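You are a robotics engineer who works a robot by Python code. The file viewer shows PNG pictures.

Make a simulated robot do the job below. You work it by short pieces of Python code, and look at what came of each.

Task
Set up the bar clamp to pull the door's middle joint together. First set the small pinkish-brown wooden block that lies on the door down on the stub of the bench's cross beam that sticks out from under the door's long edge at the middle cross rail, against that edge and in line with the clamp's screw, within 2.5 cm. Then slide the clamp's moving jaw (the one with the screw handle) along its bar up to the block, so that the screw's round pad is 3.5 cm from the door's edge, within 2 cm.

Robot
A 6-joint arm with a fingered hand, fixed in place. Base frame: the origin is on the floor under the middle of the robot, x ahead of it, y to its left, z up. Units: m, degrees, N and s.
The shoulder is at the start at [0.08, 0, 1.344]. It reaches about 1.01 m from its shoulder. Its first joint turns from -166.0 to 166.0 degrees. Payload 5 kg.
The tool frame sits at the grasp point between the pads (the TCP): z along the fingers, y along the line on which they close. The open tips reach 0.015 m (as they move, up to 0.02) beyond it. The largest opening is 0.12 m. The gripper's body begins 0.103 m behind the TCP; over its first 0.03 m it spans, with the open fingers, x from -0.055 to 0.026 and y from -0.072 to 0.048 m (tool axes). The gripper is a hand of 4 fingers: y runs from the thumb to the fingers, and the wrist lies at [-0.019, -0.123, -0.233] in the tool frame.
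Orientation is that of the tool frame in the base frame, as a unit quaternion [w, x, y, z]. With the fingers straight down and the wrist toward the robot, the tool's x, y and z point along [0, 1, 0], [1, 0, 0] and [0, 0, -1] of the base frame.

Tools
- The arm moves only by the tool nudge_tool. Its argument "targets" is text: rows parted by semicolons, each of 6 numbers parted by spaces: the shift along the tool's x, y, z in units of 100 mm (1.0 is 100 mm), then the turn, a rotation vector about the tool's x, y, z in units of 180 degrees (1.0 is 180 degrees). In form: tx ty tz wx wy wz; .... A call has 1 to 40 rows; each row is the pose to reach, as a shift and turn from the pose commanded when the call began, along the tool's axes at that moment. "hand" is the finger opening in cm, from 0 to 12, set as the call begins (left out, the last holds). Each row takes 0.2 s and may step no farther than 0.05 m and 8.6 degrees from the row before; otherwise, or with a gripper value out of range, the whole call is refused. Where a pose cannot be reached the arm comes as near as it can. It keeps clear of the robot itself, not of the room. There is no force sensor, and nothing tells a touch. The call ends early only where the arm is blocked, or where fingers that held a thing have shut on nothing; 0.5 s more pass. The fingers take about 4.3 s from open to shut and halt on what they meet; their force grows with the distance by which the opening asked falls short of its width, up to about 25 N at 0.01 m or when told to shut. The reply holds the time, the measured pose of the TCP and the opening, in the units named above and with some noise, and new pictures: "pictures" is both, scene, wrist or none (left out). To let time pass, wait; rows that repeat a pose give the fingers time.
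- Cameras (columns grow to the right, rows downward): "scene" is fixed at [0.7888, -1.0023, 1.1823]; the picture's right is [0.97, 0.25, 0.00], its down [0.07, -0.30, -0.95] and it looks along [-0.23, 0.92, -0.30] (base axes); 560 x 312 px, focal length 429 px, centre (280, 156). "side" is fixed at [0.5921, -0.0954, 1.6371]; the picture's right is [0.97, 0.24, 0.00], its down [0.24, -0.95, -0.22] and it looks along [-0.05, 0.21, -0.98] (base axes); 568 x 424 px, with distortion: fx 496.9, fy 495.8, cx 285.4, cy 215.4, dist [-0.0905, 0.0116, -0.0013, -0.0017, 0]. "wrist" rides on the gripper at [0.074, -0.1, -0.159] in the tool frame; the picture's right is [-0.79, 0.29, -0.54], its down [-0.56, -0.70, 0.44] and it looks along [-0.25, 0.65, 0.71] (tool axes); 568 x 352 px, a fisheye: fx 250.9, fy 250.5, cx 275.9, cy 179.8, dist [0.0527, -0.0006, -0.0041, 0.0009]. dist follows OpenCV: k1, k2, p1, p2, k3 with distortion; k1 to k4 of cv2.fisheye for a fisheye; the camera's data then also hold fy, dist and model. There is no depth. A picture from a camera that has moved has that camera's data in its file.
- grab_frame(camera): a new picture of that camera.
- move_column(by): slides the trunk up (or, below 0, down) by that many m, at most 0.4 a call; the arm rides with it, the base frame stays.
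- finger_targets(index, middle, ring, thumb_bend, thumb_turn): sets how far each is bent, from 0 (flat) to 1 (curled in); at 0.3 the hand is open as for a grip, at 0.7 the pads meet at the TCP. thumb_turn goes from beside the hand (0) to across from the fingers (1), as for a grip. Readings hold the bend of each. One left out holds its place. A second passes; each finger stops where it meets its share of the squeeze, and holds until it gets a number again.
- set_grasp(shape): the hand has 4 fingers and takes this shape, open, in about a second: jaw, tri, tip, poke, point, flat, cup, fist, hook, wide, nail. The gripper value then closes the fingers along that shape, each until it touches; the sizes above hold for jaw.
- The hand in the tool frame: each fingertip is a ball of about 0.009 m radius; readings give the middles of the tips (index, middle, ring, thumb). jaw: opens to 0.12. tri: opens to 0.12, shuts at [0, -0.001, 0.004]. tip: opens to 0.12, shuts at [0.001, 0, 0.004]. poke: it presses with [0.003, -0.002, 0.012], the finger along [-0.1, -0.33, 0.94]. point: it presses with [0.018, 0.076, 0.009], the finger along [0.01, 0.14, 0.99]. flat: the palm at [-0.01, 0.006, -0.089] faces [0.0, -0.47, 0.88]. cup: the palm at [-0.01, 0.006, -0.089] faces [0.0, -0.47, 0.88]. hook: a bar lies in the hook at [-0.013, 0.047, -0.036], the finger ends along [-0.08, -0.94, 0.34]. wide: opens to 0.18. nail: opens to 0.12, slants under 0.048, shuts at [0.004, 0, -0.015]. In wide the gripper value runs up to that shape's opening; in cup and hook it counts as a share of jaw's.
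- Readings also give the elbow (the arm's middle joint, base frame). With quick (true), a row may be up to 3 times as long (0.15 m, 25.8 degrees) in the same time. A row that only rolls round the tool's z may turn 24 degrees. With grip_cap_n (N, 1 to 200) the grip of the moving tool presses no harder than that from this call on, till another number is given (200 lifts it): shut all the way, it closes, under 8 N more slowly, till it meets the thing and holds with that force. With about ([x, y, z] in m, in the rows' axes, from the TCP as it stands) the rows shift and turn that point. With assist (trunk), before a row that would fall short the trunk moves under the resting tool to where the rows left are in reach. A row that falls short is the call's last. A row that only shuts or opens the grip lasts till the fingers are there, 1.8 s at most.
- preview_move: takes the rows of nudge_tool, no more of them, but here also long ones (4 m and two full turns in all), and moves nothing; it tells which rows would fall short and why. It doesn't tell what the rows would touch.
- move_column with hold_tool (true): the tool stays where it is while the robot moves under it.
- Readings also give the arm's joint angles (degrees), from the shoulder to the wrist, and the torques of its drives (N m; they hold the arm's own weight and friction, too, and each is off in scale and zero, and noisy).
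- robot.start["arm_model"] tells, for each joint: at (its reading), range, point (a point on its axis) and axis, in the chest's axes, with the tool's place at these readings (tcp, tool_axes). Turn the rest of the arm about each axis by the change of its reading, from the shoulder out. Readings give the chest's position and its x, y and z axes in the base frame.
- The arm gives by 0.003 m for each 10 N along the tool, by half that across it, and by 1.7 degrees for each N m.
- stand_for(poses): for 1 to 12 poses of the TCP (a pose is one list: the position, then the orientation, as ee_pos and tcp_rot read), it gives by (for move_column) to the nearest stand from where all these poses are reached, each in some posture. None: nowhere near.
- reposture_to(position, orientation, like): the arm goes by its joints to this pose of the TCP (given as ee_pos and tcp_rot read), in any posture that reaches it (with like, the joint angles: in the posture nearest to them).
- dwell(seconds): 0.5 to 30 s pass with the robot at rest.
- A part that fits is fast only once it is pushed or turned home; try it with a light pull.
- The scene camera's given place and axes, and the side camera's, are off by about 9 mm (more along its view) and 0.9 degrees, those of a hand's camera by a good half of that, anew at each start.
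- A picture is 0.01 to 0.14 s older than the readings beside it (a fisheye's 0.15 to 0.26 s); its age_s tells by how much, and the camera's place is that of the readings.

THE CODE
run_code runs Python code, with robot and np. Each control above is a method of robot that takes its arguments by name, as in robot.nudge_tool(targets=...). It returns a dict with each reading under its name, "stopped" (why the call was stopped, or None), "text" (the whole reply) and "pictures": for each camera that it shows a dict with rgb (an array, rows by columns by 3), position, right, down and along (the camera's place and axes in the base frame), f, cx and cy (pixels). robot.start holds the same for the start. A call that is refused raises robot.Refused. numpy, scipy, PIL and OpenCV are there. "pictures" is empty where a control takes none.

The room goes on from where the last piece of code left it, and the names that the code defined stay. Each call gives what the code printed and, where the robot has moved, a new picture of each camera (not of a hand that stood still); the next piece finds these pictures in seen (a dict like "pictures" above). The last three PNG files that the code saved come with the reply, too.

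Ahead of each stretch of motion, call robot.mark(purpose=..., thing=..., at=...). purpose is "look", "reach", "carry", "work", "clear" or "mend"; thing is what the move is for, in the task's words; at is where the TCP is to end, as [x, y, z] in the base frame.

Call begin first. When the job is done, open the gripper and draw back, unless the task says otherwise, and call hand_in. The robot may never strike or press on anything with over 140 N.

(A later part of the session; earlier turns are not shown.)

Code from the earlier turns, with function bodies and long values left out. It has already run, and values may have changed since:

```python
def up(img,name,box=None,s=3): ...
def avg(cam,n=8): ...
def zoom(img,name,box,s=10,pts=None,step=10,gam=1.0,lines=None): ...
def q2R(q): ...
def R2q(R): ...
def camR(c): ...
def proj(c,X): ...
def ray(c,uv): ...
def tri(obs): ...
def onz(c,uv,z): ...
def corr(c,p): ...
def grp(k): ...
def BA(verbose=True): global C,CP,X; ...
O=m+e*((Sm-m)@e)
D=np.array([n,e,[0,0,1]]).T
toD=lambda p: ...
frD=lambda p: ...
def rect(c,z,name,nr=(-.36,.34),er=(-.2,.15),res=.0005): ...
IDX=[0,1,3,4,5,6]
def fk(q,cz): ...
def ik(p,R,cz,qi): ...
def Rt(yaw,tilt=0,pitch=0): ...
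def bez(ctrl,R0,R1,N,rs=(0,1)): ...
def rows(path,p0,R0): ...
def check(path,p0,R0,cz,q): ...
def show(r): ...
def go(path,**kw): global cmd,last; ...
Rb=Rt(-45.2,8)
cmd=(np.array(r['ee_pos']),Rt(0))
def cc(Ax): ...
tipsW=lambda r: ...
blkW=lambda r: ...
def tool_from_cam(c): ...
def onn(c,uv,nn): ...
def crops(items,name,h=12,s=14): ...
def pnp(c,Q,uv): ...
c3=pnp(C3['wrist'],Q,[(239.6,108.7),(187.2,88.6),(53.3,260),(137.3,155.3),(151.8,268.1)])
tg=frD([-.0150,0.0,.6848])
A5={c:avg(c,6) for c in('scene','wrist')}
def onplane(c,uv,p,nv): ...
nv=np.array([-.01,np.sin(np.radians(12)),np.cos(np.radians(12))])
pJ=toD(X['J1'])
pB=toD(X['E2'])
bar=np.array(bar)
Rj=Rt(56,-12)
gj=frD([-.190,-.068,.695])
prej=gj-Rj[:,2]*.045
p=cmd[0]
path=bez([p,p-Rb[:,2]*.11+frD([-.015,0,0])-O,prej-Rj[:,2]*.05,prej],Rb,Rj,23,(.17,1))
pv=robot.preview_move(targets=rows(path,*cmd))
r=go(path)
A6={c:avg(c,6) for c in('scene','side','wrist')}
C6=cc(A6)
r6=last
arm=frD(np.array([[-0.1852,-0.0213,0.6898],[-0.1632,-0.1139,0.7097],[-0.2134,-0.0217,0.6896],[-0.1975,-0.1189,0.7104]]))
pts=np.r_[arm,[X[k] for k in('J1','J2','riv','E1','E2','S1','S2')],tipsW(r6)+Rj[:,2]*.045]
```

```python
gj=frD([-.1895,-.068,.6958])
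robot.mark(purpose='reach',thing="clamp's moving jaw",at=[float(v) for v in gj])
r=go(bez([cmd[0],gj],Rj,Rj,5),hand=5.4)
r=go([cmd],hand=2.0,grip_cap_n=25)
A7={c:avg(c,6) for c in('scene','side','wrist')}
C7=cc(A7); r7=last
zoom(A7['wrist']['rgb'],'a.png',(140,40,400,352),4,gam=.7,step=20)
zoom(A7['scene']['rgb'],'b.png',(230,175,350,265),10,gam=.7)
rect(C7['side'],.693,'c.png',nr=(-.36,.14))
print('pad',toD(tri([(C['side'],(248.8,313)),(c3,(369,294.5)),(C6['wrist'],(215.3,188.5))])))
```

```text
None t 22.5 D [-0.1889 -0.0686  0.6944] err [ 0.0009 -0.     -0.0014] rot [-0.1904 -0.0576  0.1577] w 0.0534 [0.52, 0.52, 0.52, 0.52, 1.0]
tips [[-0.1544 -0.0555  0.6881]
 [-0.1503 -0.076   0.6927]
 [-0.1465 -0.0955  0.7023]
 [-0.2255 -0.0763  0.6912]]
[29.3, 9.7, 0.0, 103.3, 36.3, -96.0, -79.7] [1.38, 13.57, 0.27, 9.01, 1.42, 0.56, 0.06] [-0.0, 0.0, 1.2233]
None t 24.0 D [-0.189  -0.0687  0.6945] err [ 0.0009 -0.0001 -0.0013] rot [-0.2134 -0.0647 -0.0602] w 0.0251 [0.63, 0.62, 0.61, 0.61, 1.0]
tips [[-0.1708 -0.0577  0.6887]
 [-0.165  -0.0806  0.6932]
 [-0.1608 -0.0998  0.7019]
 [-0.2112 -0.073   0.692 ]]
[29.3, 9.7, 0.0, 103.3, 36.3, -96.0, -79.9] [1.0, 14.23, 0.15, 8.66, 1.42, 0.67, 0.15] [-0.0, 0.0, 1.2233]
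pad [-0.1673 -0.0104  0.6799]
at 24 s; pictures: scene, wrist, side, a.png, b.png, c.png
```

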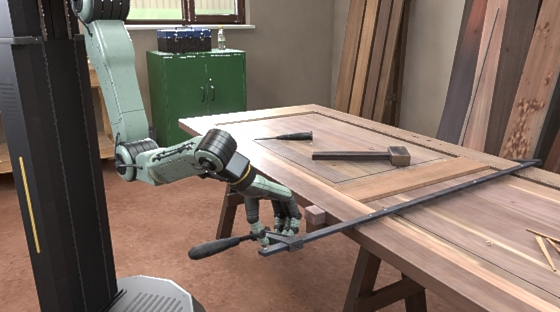

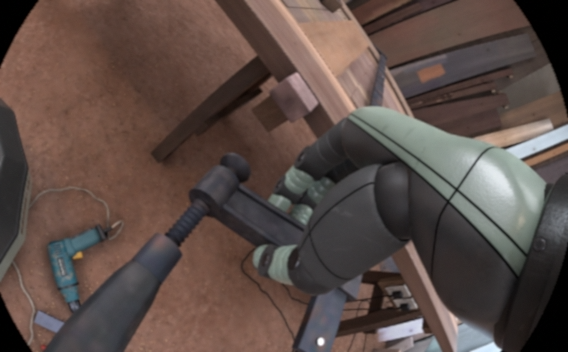

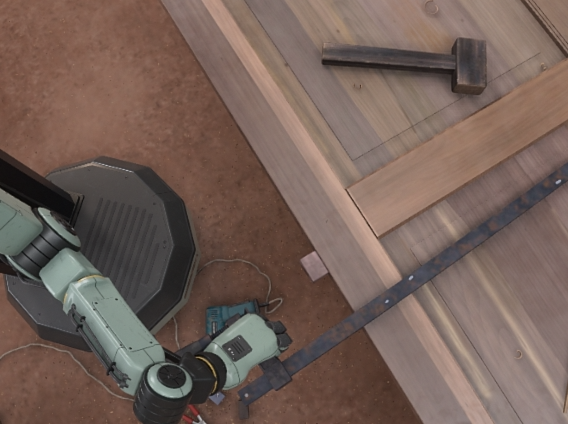

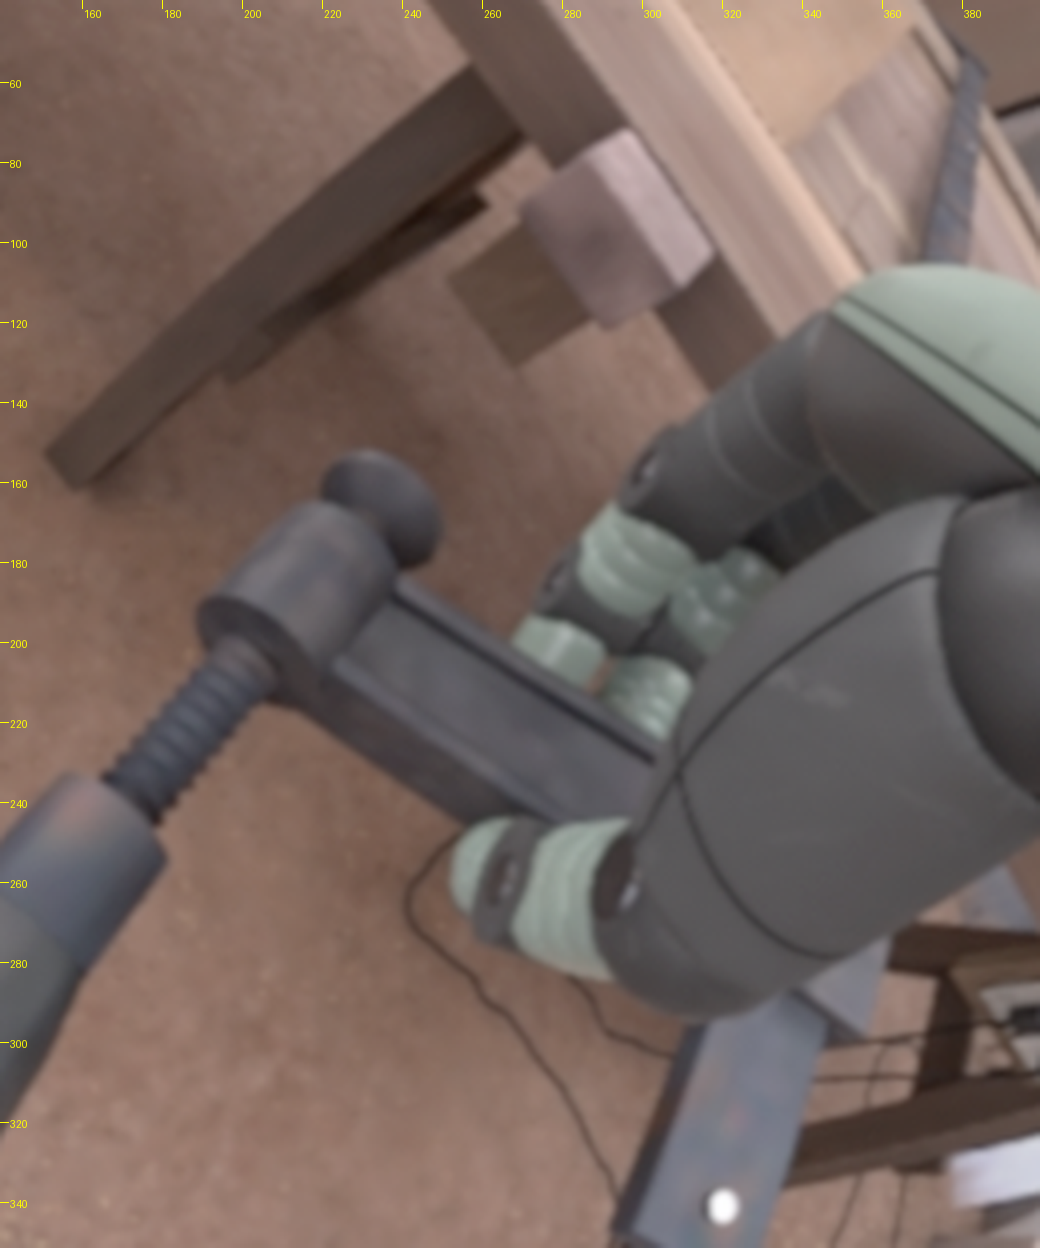

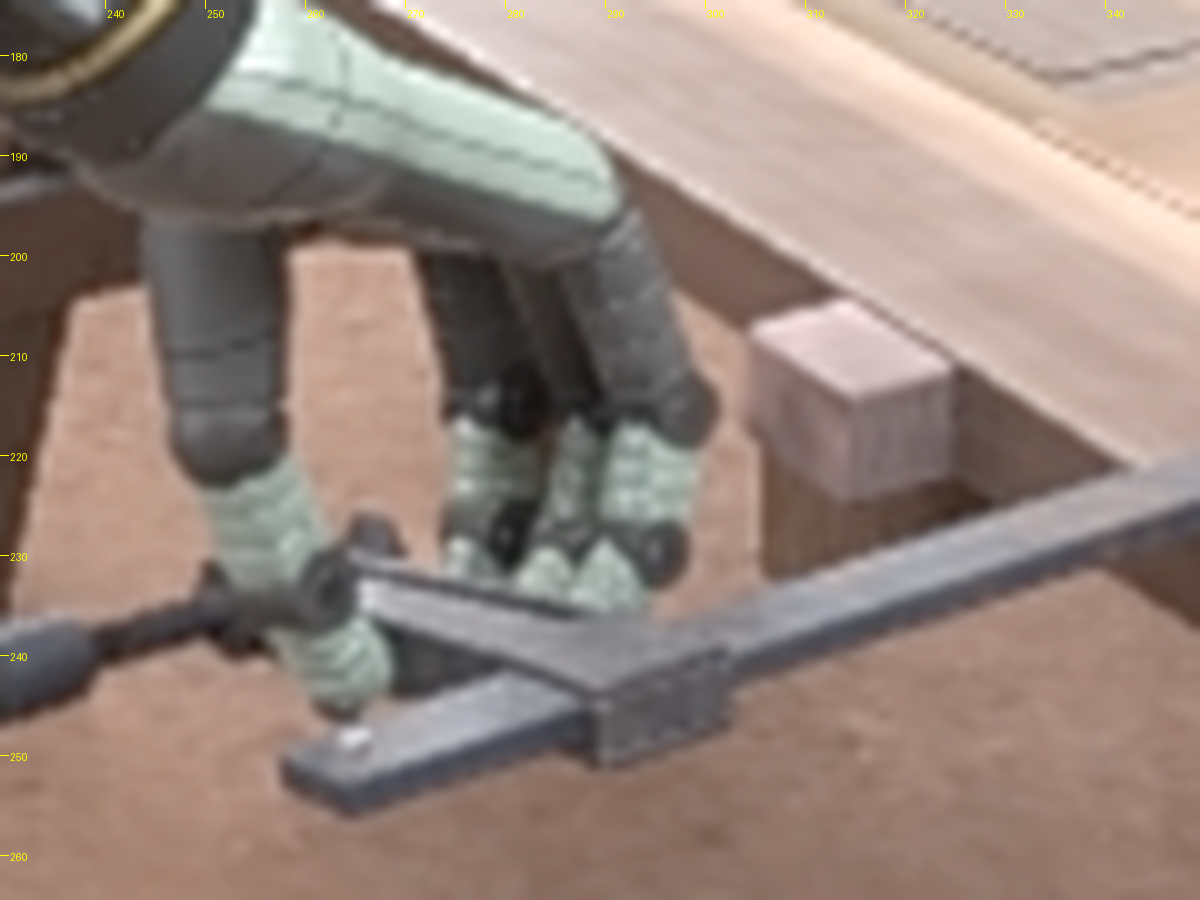

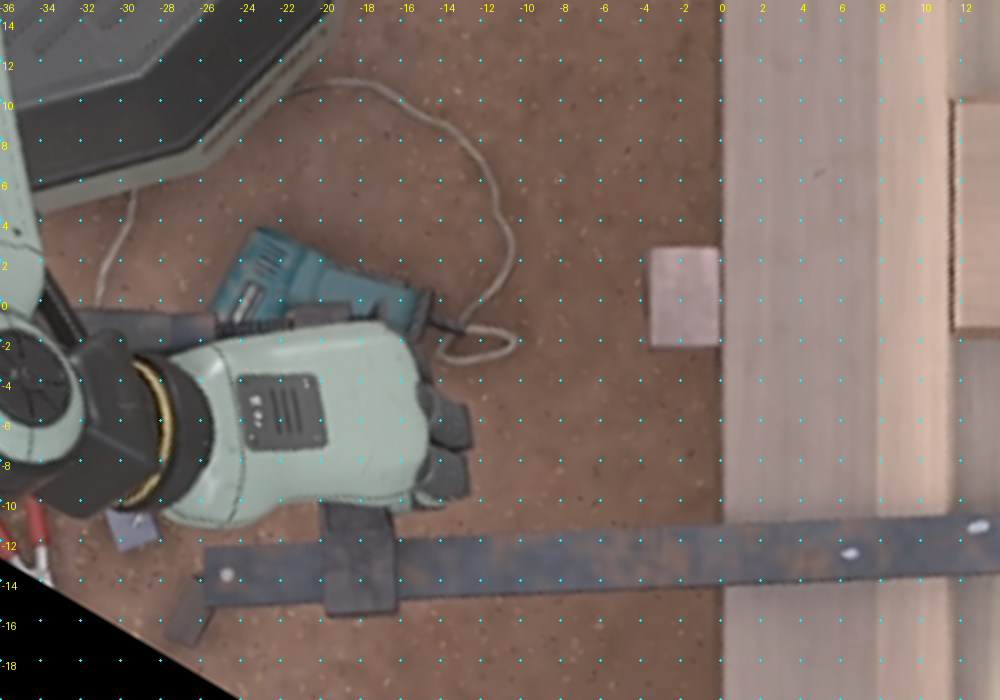

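```python
bd=D@np.array([np.cos(np.radians(2.6)),np.sin(np.radians(2.6)),0])
robot.mark(purpose='work',thing="clamp's moving jaw",at=[float(v) for v in gj+bd*.132])
print(robot.preview_move(targets=rows(bez([gj,gj+bd*.135],Rj,Rj,8),*cmd))['text'])
r=go(bez([gj,gj+bd*.04],Rj,Rj,5))
A8={c:avg(c,4) for c in('scene','side','wrist')}
C8=cc(A8)
zoom(A8['scene']['rgb'],'b.png',(230,175,350,265),10,gam=.7,pts=proj(C['scene'],[X['riv'],X['J1']+bd*.04,X['J2']+bd*.04]))
rect(C8['side'],.693,'c.png',nr=(-.36,.14))
```

```text
every row is in reach
fingertips at the last pose, as now bent (base frame): [[0.649, -0.007, 0.688], [0.669, -0.019, 0.693], [0.686, -0.029, 0.701], [0.632, -0.047, 0.692]]
None t 25.5 D [-0.1505 -0.0661  0.6948] err [-0.0007 -0.0006 -0.001 ] rot [ 0.1766  0.0648 -0.1348] w 0.0254 [0.64, 0.63, 0.62, 0.6, 1.0]
tips [[-0.1331 -0.0565  0.6888]
 [-0.1274 -0.0775  0.694 ]
 [-0.1234 -0.0959  0.7021]
 [-0.1744 -0.0717  0.6916]]
[24.4, 11.2, 0.0, 101.3, 34.4, -93.3, -76.5] [-0.61, 16.75, -0.1, 9.14, 2.35, 1.92, 0.03] [-0.0007, -0.0003, 1.2233]
at 26 s; pictures: scene, wrist, side, b.png, c.png
```

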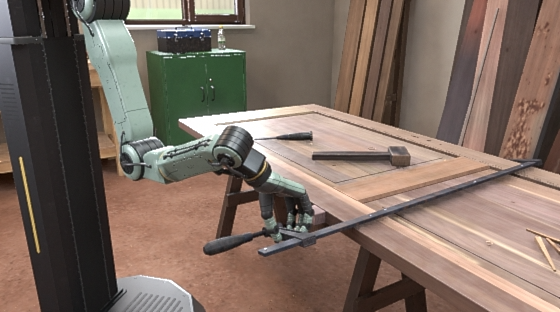

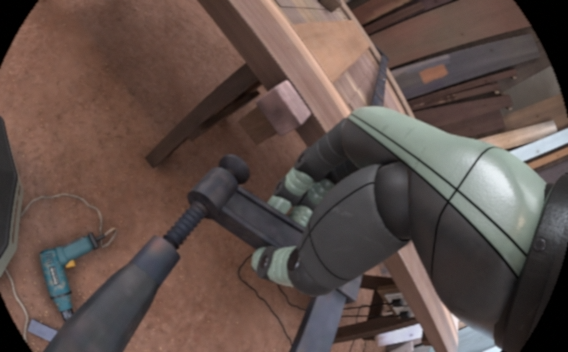

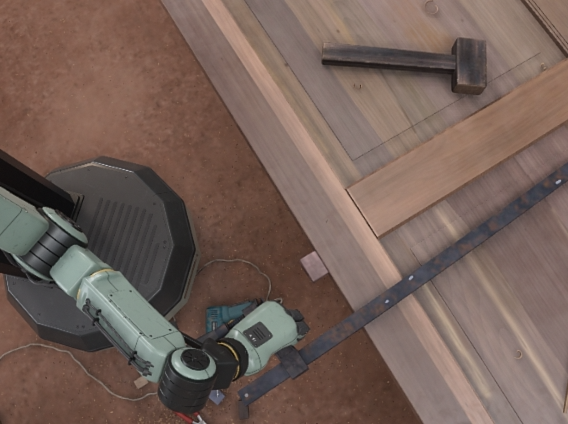

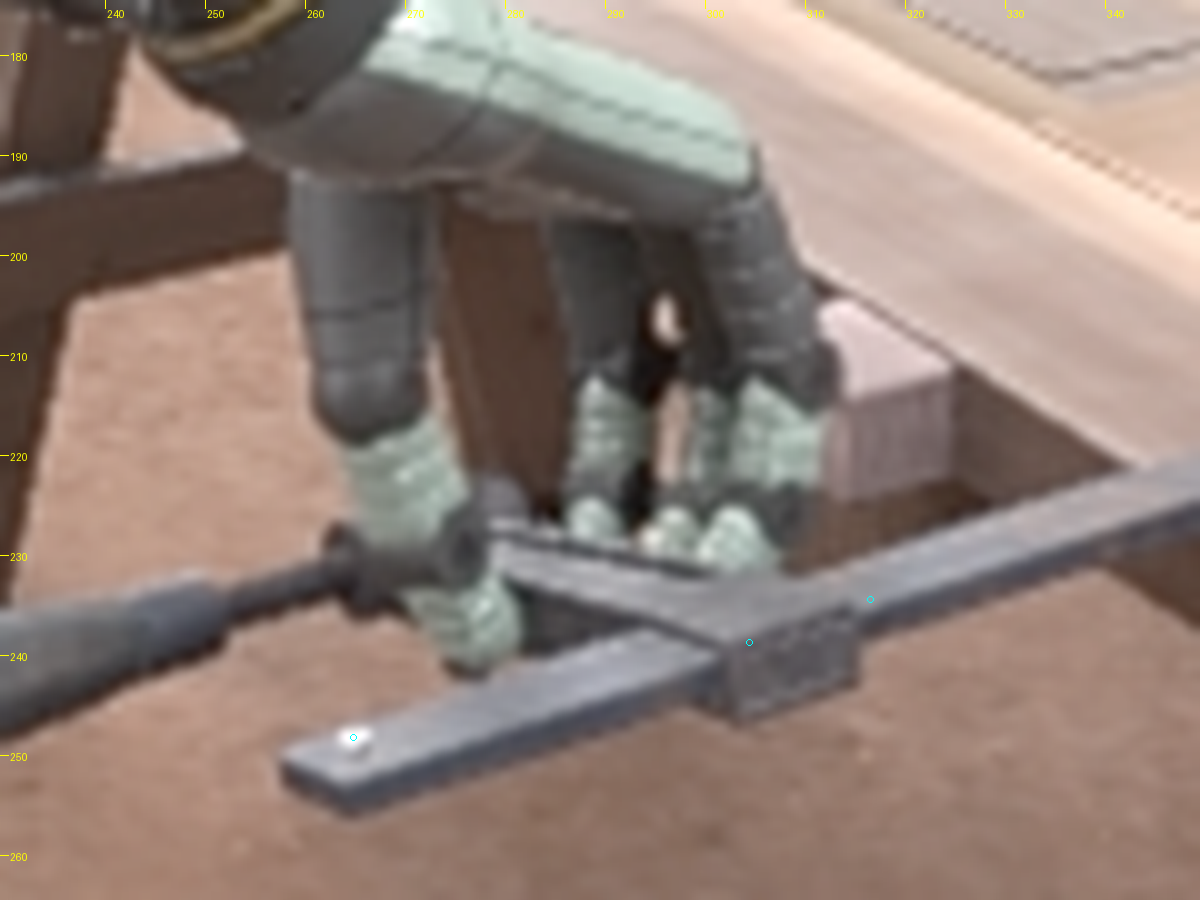

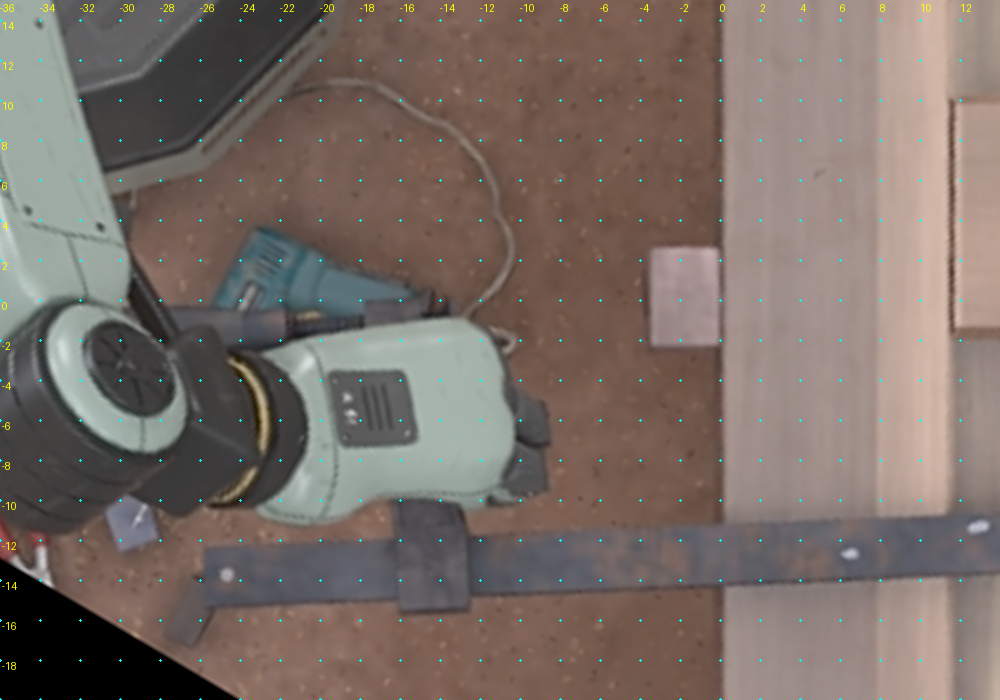

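```python
robot.mark(purpose='work',thing="clamp's moving jaw",at=[float(v) for v in gj+bd*.1355])
r=go(bez([cmd[0],gj+bd*.1355],Rj,Rj,11))
A9={c:avg(c,6) for c in('scene','side','wrist')}
C9=cc(A9)
zoom(A9['wrist']['rgb'],'a.png',(170,90,340,260),6,gam=.7,step=20)
zoom(A9['scene']['rgb'],'b.png',(250,170,370,260),10,gam=.7,pts=proj(C['scene'],[X['riv'],X['J1']+bd*.132,X['J2']+bd*.132]))
rect(C9['side'],.693,'c.png',nr=(-.36,.14))
```

```text
None t 28.1 D [-0.0561 -0.0622  0.6946] err [-0.0011 -0.0017 -0.0012] rot [ 0.1584 -0.0521  0.0109] w 0.0259 [0.64, 0.63, 0.62, 0.6, 1.0]
tips [[-0.0387 -0.0527  0.6886]
 [-0.0331 -0.0737  0.6938]
 [-0.0291 -0.0921  0.702 ]
 [-0.08   -0.0678  0.6914]]
[13.6, 16.3, 0.0, 94.1, 30.4, -86.1, -69.1] [-1.08, 19.35, 0.52, 9.51, 2.22, 2.01, 0.11] [-0.0008, -0.0006, 1.2242]
at 28 s; pictures: scene, wrist, side, a.png, b.png, c.png
```

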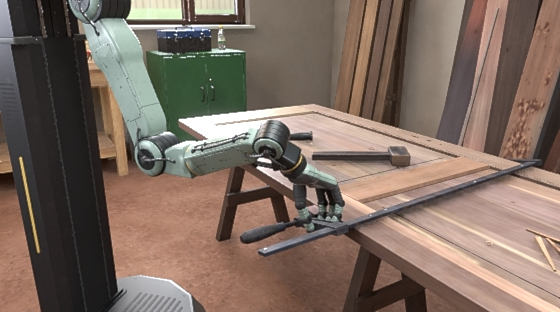

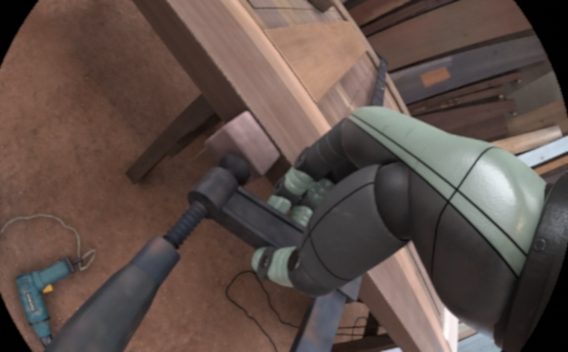

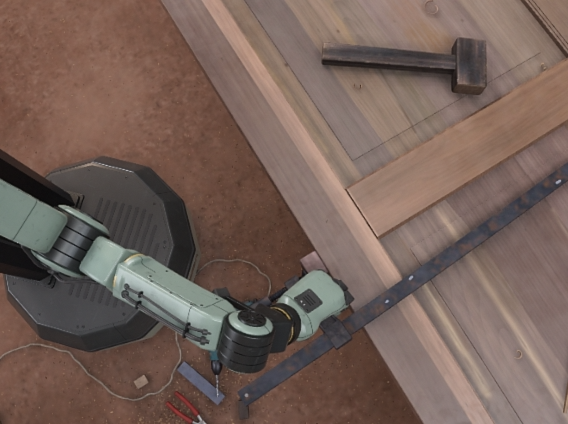

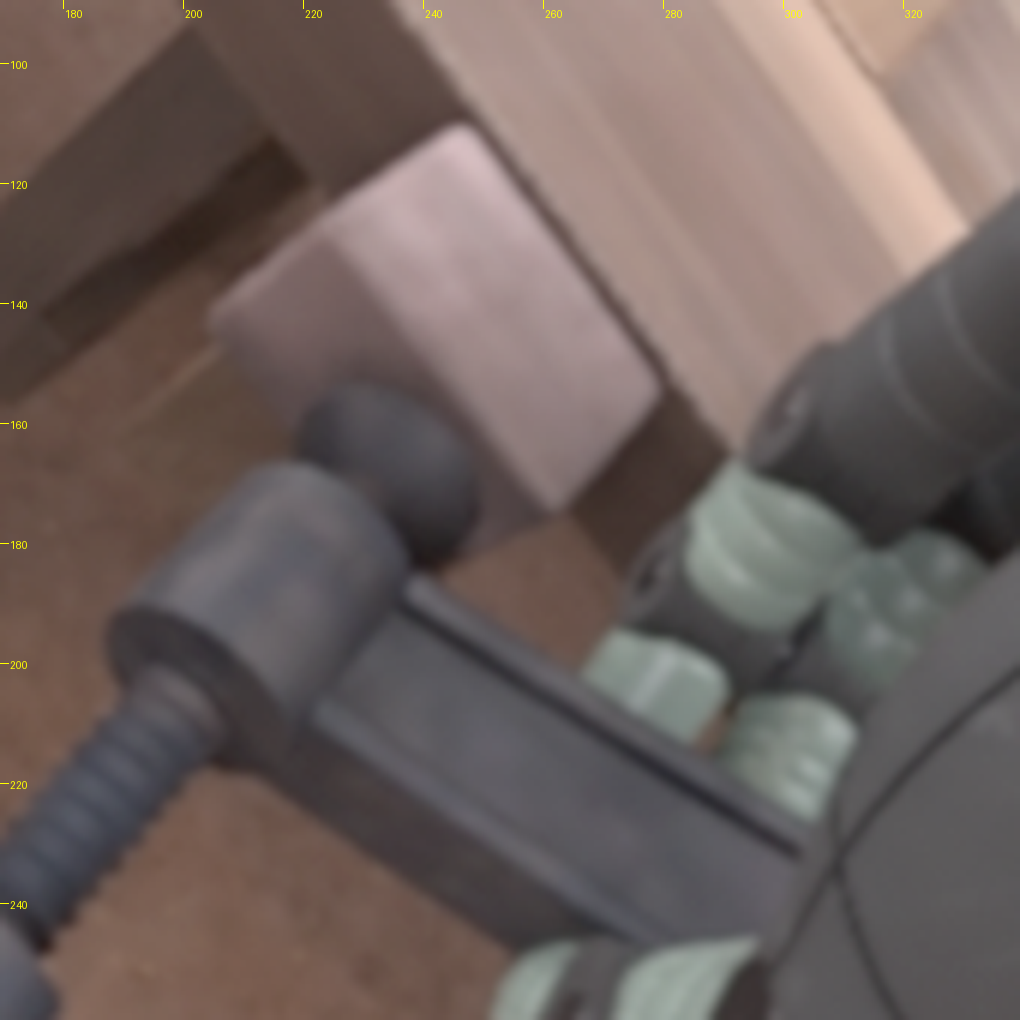

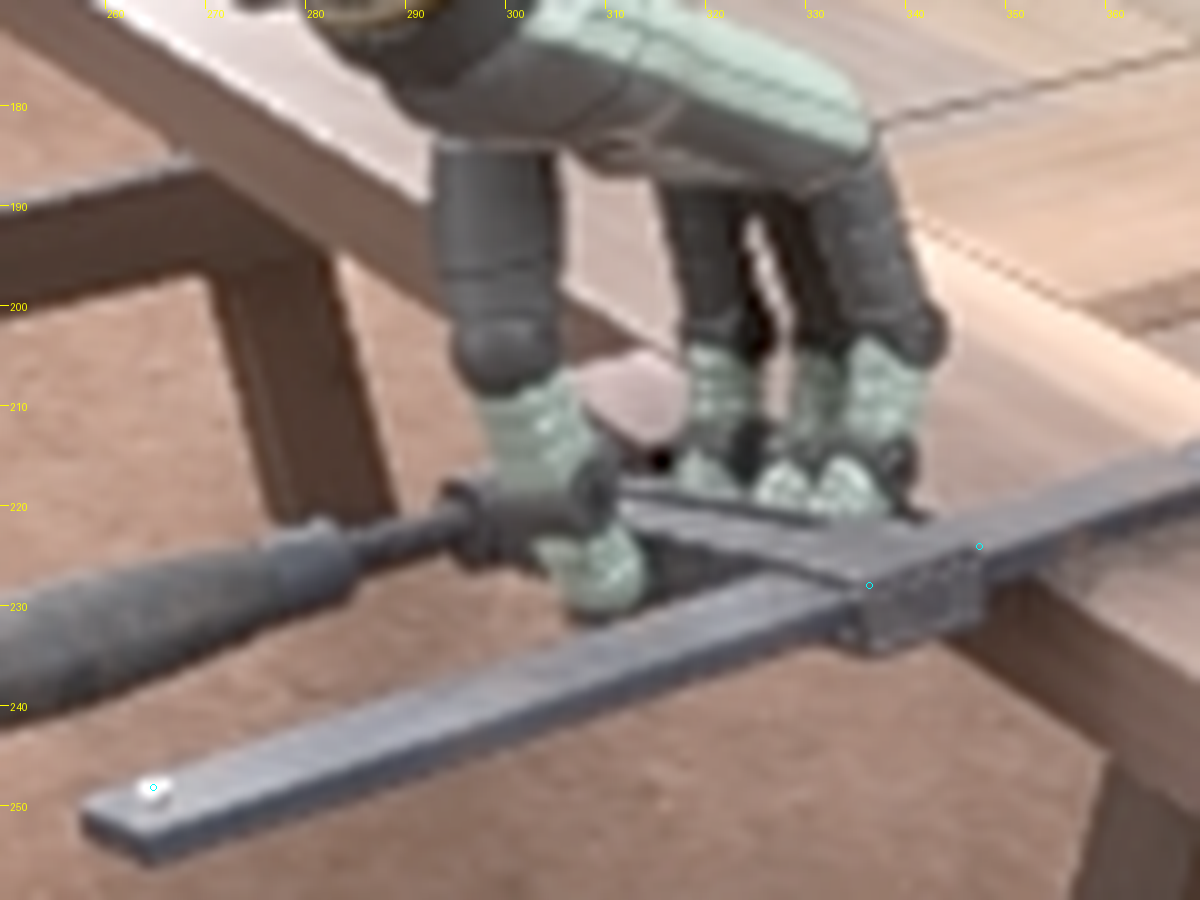

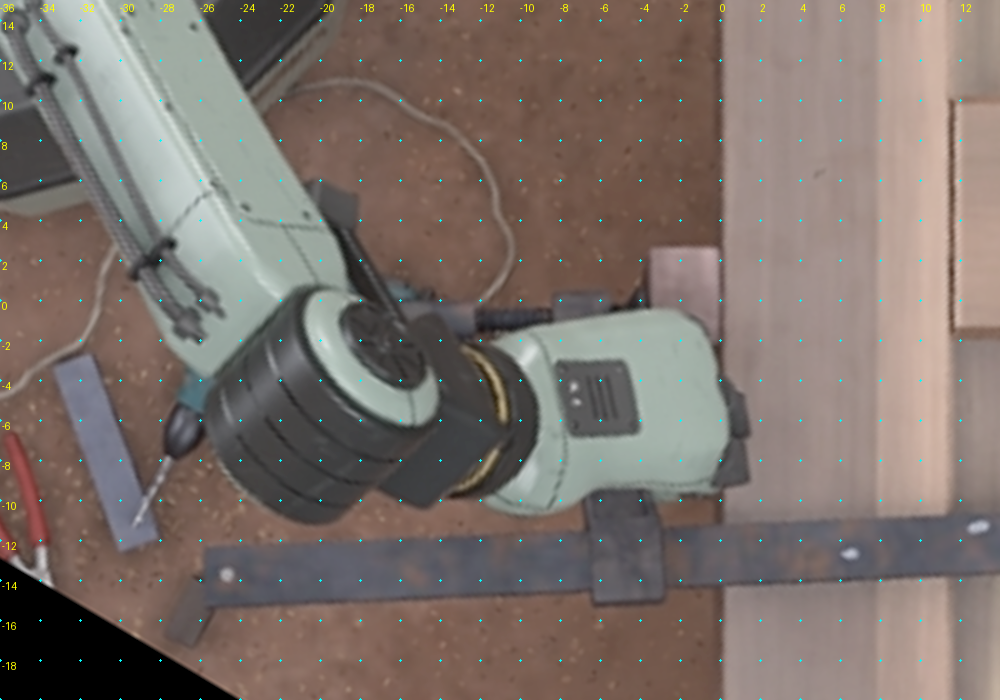

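```python
p1_=cmd[0]-bd*.003
endp=frD([-.13,-.02,.83])
robot.mark(purpose='clear',thing="clamp's moving jaw",at=[float(v) for v in endp])
r=go([(p1_,Rj)],hand=4.4)
if r['gripper_width']>0.039:
    path=bez([p1_,p1_-Rj[:,2]*.07,p1_-Rj[:,2]*.11,endp],Rj,Rj,10)
    print(robot.preview_move(targets=rows(path,*cmd))['text'])
    r=go(path)
A10={c:avg(c,8) for c in('scene','side','wrist')}
C10=cc(A10)
zoom(A10['side']['rgb'],'a.png',(270,230,370,330),10,gam=.7)
zoom(A10['scene']['rgb'],'b.png',(250,170,370,260),10,gam=.7,pts=proj(C['scene'],[X['riv'],X['J1']+bd*.132,X['J2']+bd*.132]))
rect(C10['side'],.685,'c.png',nr=(-.2,.1),er=(-.17,.07),res=.0003)
```

```text
None t 28.9 D [-0.0555 -0.0635  0.694 ] err [ 0.0022  0.     -0.0018] rot [ 0.0275 -0.1242  0.1348] w 0.0297 [0.62, 0.61, 0.61, 0.59, 1.0]
tips [[-0.0351 -0.0525  0.6869]
 [-0.0301 -0.0743  0.6921]
 [-0.0266 -0.0933  0.6995]
 [-0.082  -0.0694  0.6896]]
[13.8, 16.2, 0.0, 94.3, 30.7, -86.0, -69.3] [1.62, 16.2, 0.22, 9.27, 1.27, 0.78, 0.06] [0.0007, 0.0008, 1.2244]
at 29 s; pictures: scene, wrist, side, a.png, b.png, c.png
```

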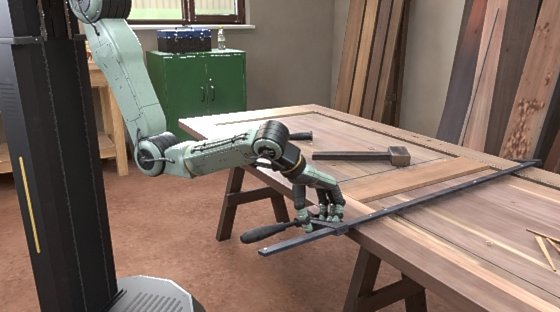

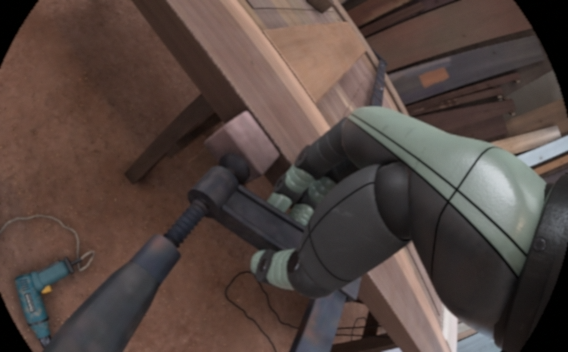

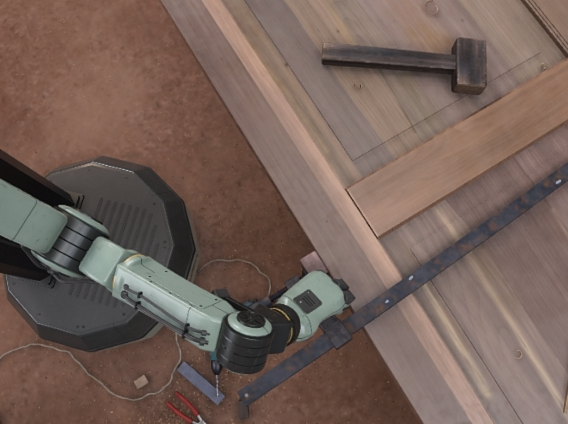

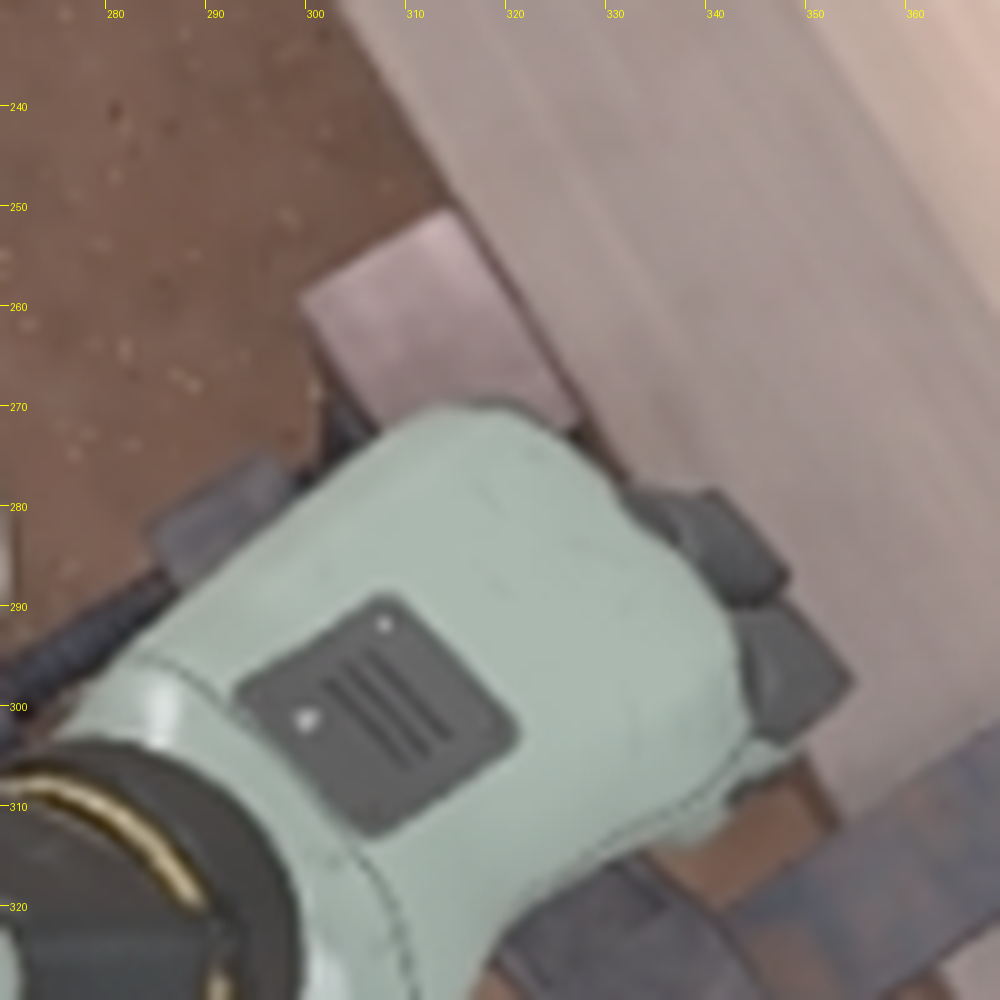

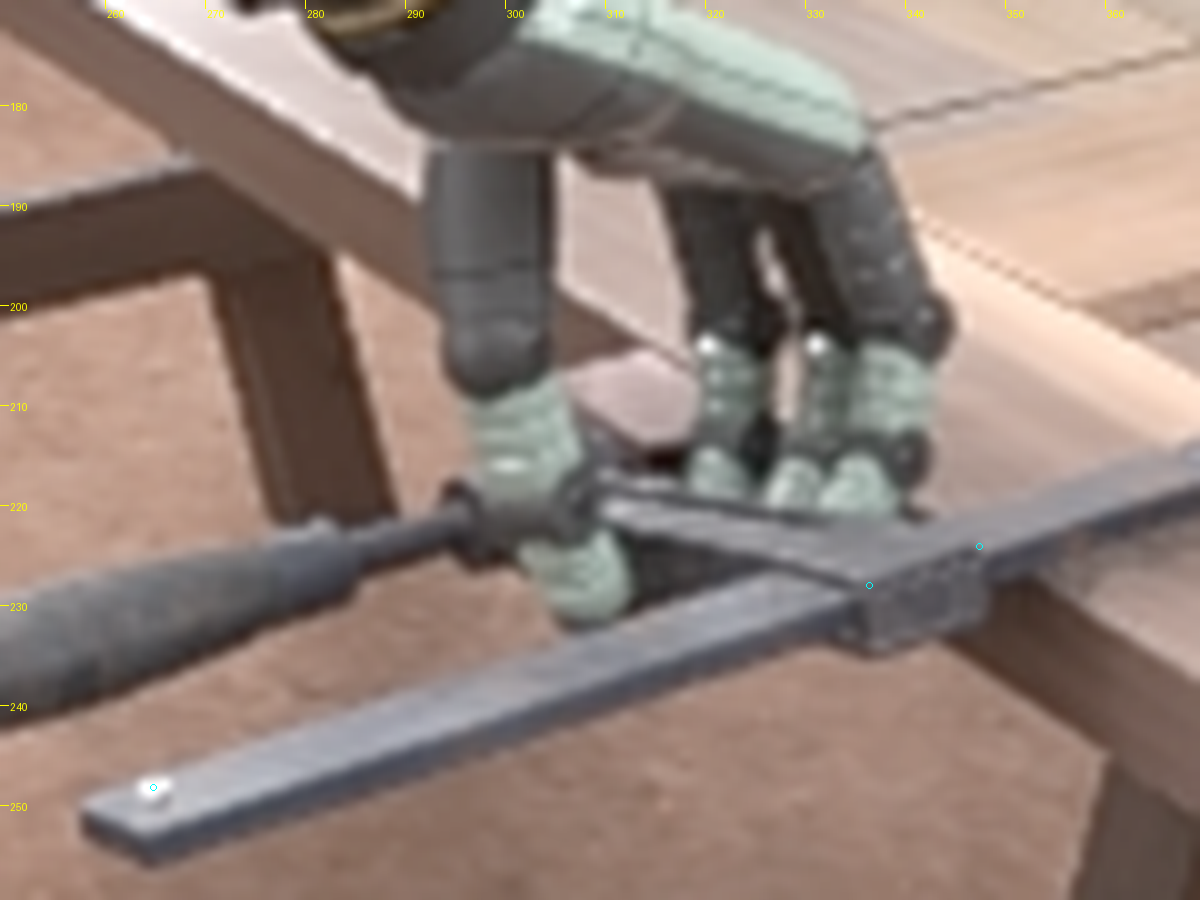

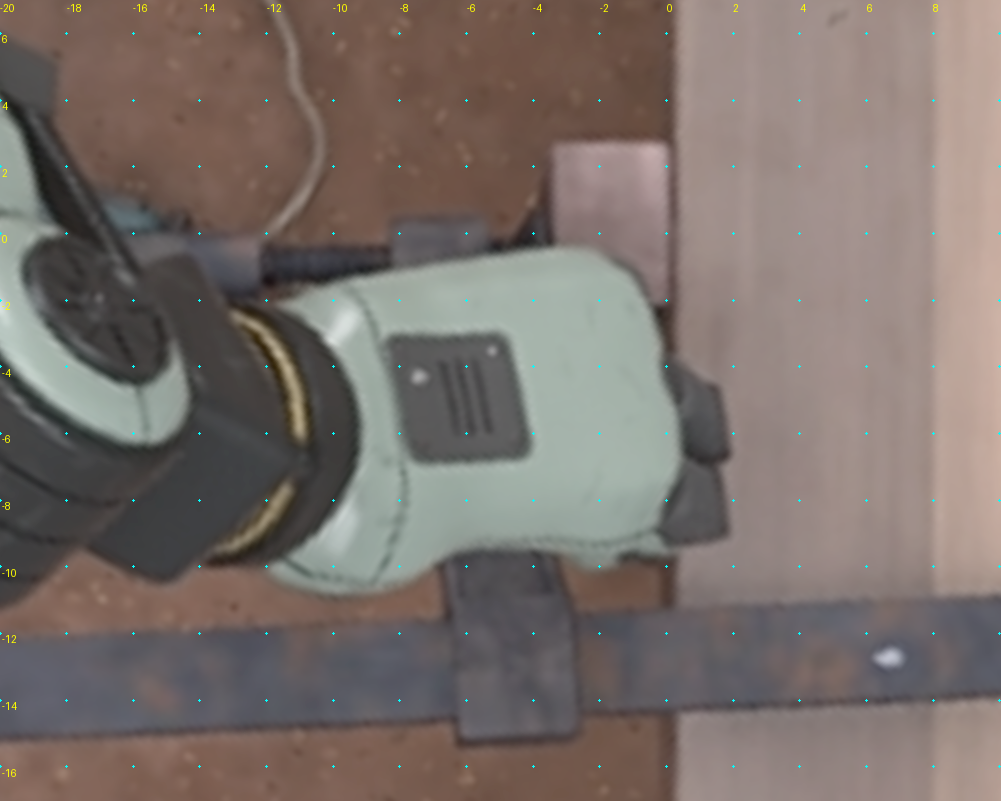

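```python
robot.mark(purpose='clear',thing="clamp's moving jaw",at=[float(v) for v in endp])
path=bez([p1_,p1_-Rj[:,2]*.07,p1_-Rj[:,2]*.11,endp],Rj,Rj,13)
pv=robot.preview_move(targets=rows(path,*cmd)); print(pv['text']); assert 'every row is in reach' in pv['text']
r=go(path,hand=9)
A10={c:avg(c,8) for c in('scene','side','wrist')}
C10=cc(A10)
zoom(A10['side']['rgb'],'a.png',(270,230,370,330),10,gam=.7)
zoom(A10['scene']['rgb'],'b.png',(250,170,370,260),10,gam=.7,pts=proj(C['scene'],[X['riv'],X['J1']+bd*.132,X['J2']+bd*.132]))
rect(C10['side'],.685,'c.png',nr=(-.2,.1),er=(-.17,.07),res=.0003)
```

```text
every row is in reach
fingertips at the last pose, as now bent (base frame): [[0.571, -0.024, 0.822], [0.59, -0.036, 0.827], [0.606, -0.045, 0.835], [0.544, -0.078, 0.825]]
None t 32.3 D [-0.1292 -0.0201  0.8285] err [ 0.0006  0.0005 -0.0015] rot [-0.0814 -0.0909  0.1463] w 0.0907 [0.4, 0.4, 0.4, 0.4, 0.99]
tips [[-0.077  -0.0029  0.8218]
 [-0.0734 -0.0239  0.8272]
 [-0.0694 -0.0425  0.8364]
 [-0.1842 -0.0313  0.8246]]
[19.4, 15.7, 0.0, 120.5, 35.3, -110.1, -59.2] [0.17, 14.13, 0.68, 6.93, 0.98, 0.98, 0.1] [0.0007, 0.0007, 1.2244]
at 32 s; pictures: scene, wrist, side, a.png, b.png, c.png
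```

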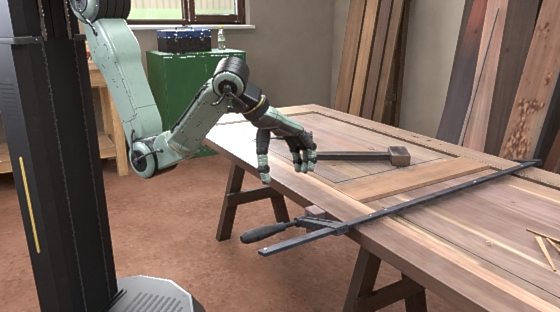

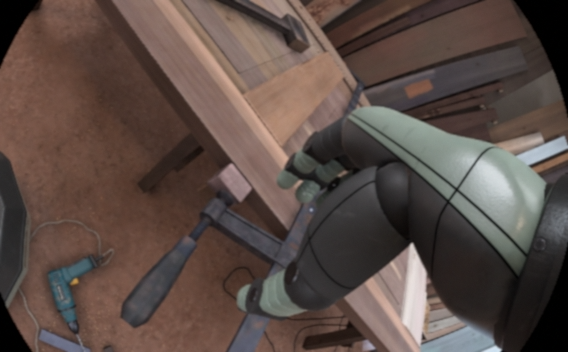

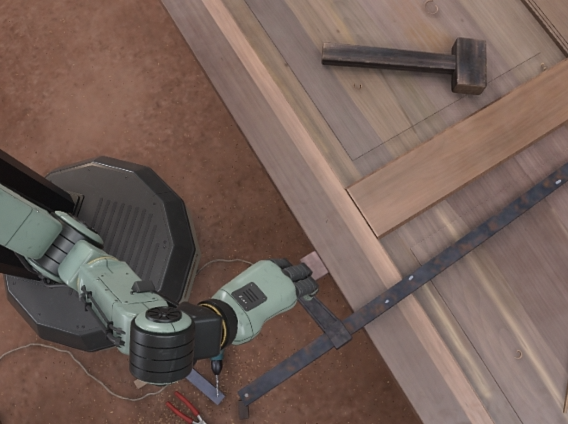

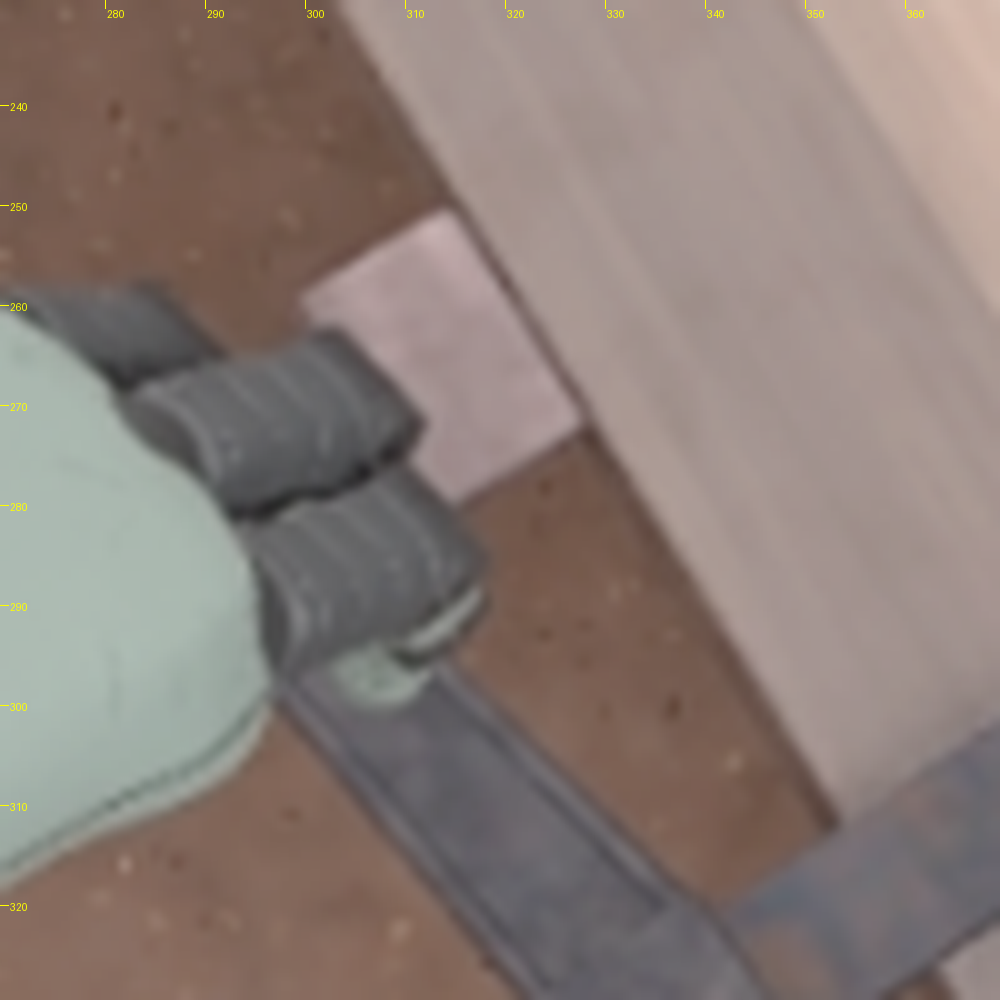

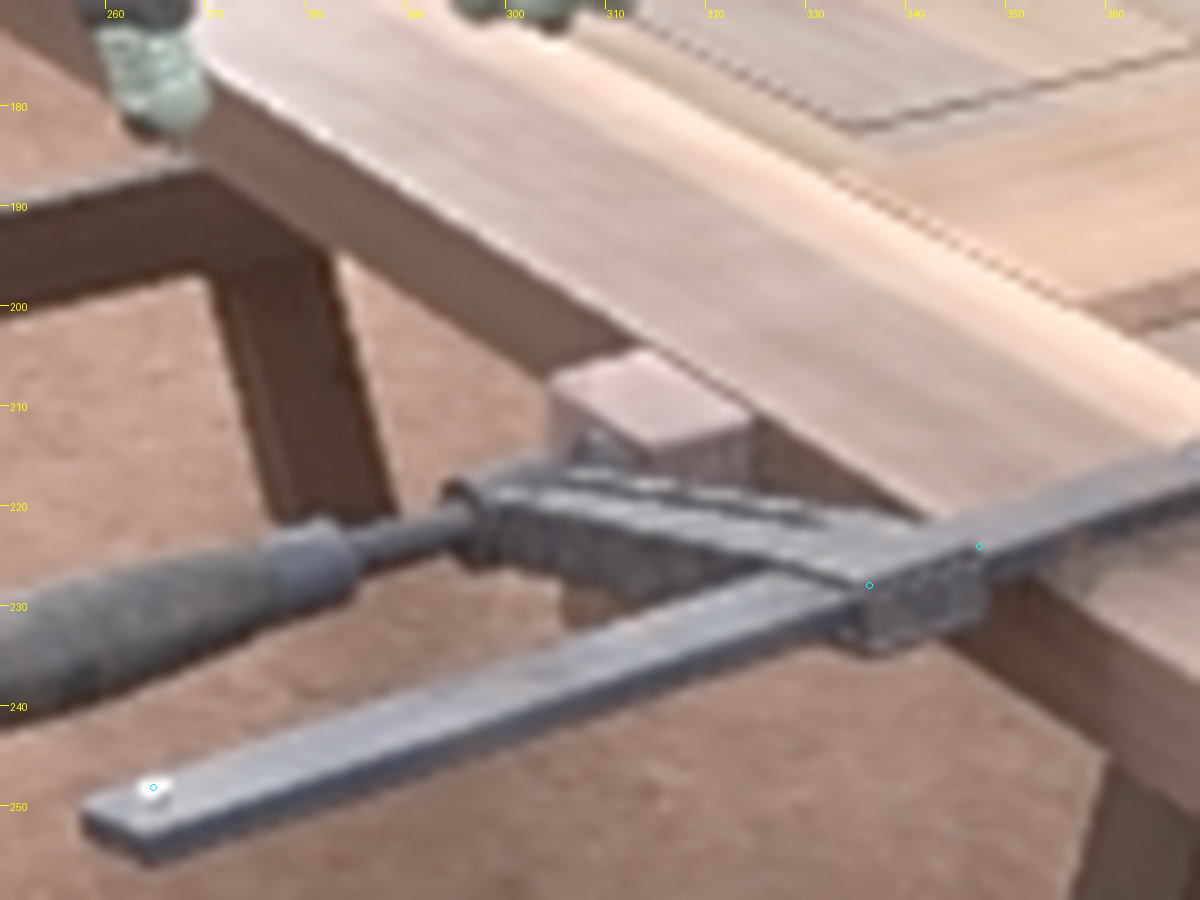

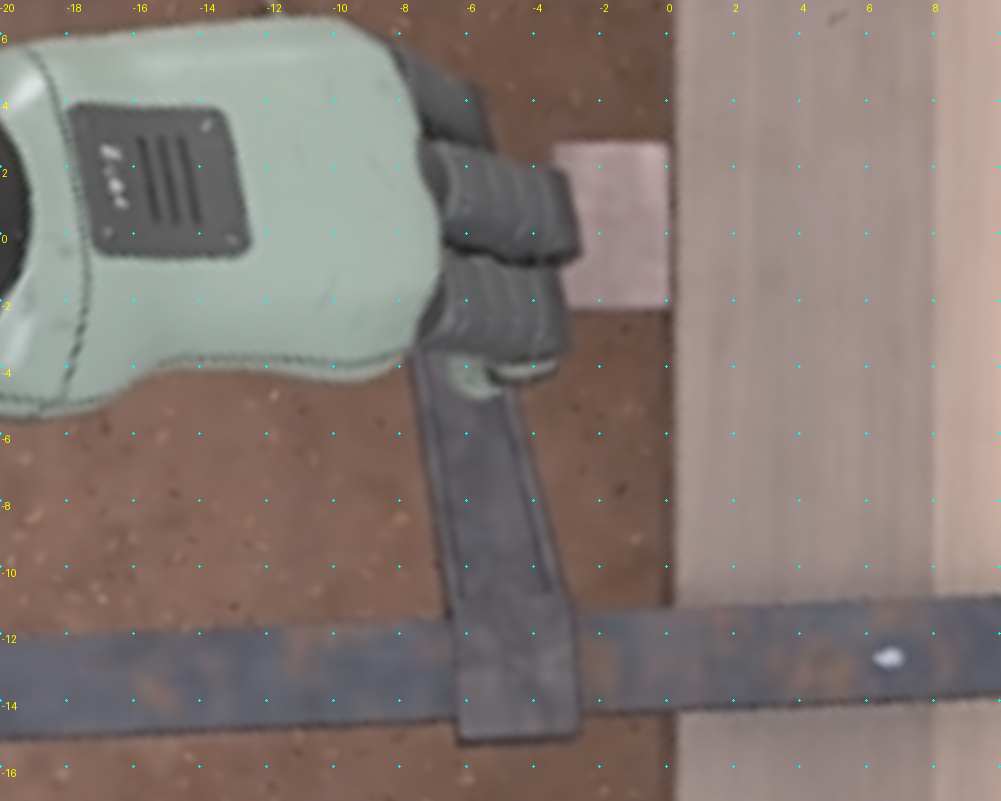

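Request:
hand_in()

```text
Handed in.
```

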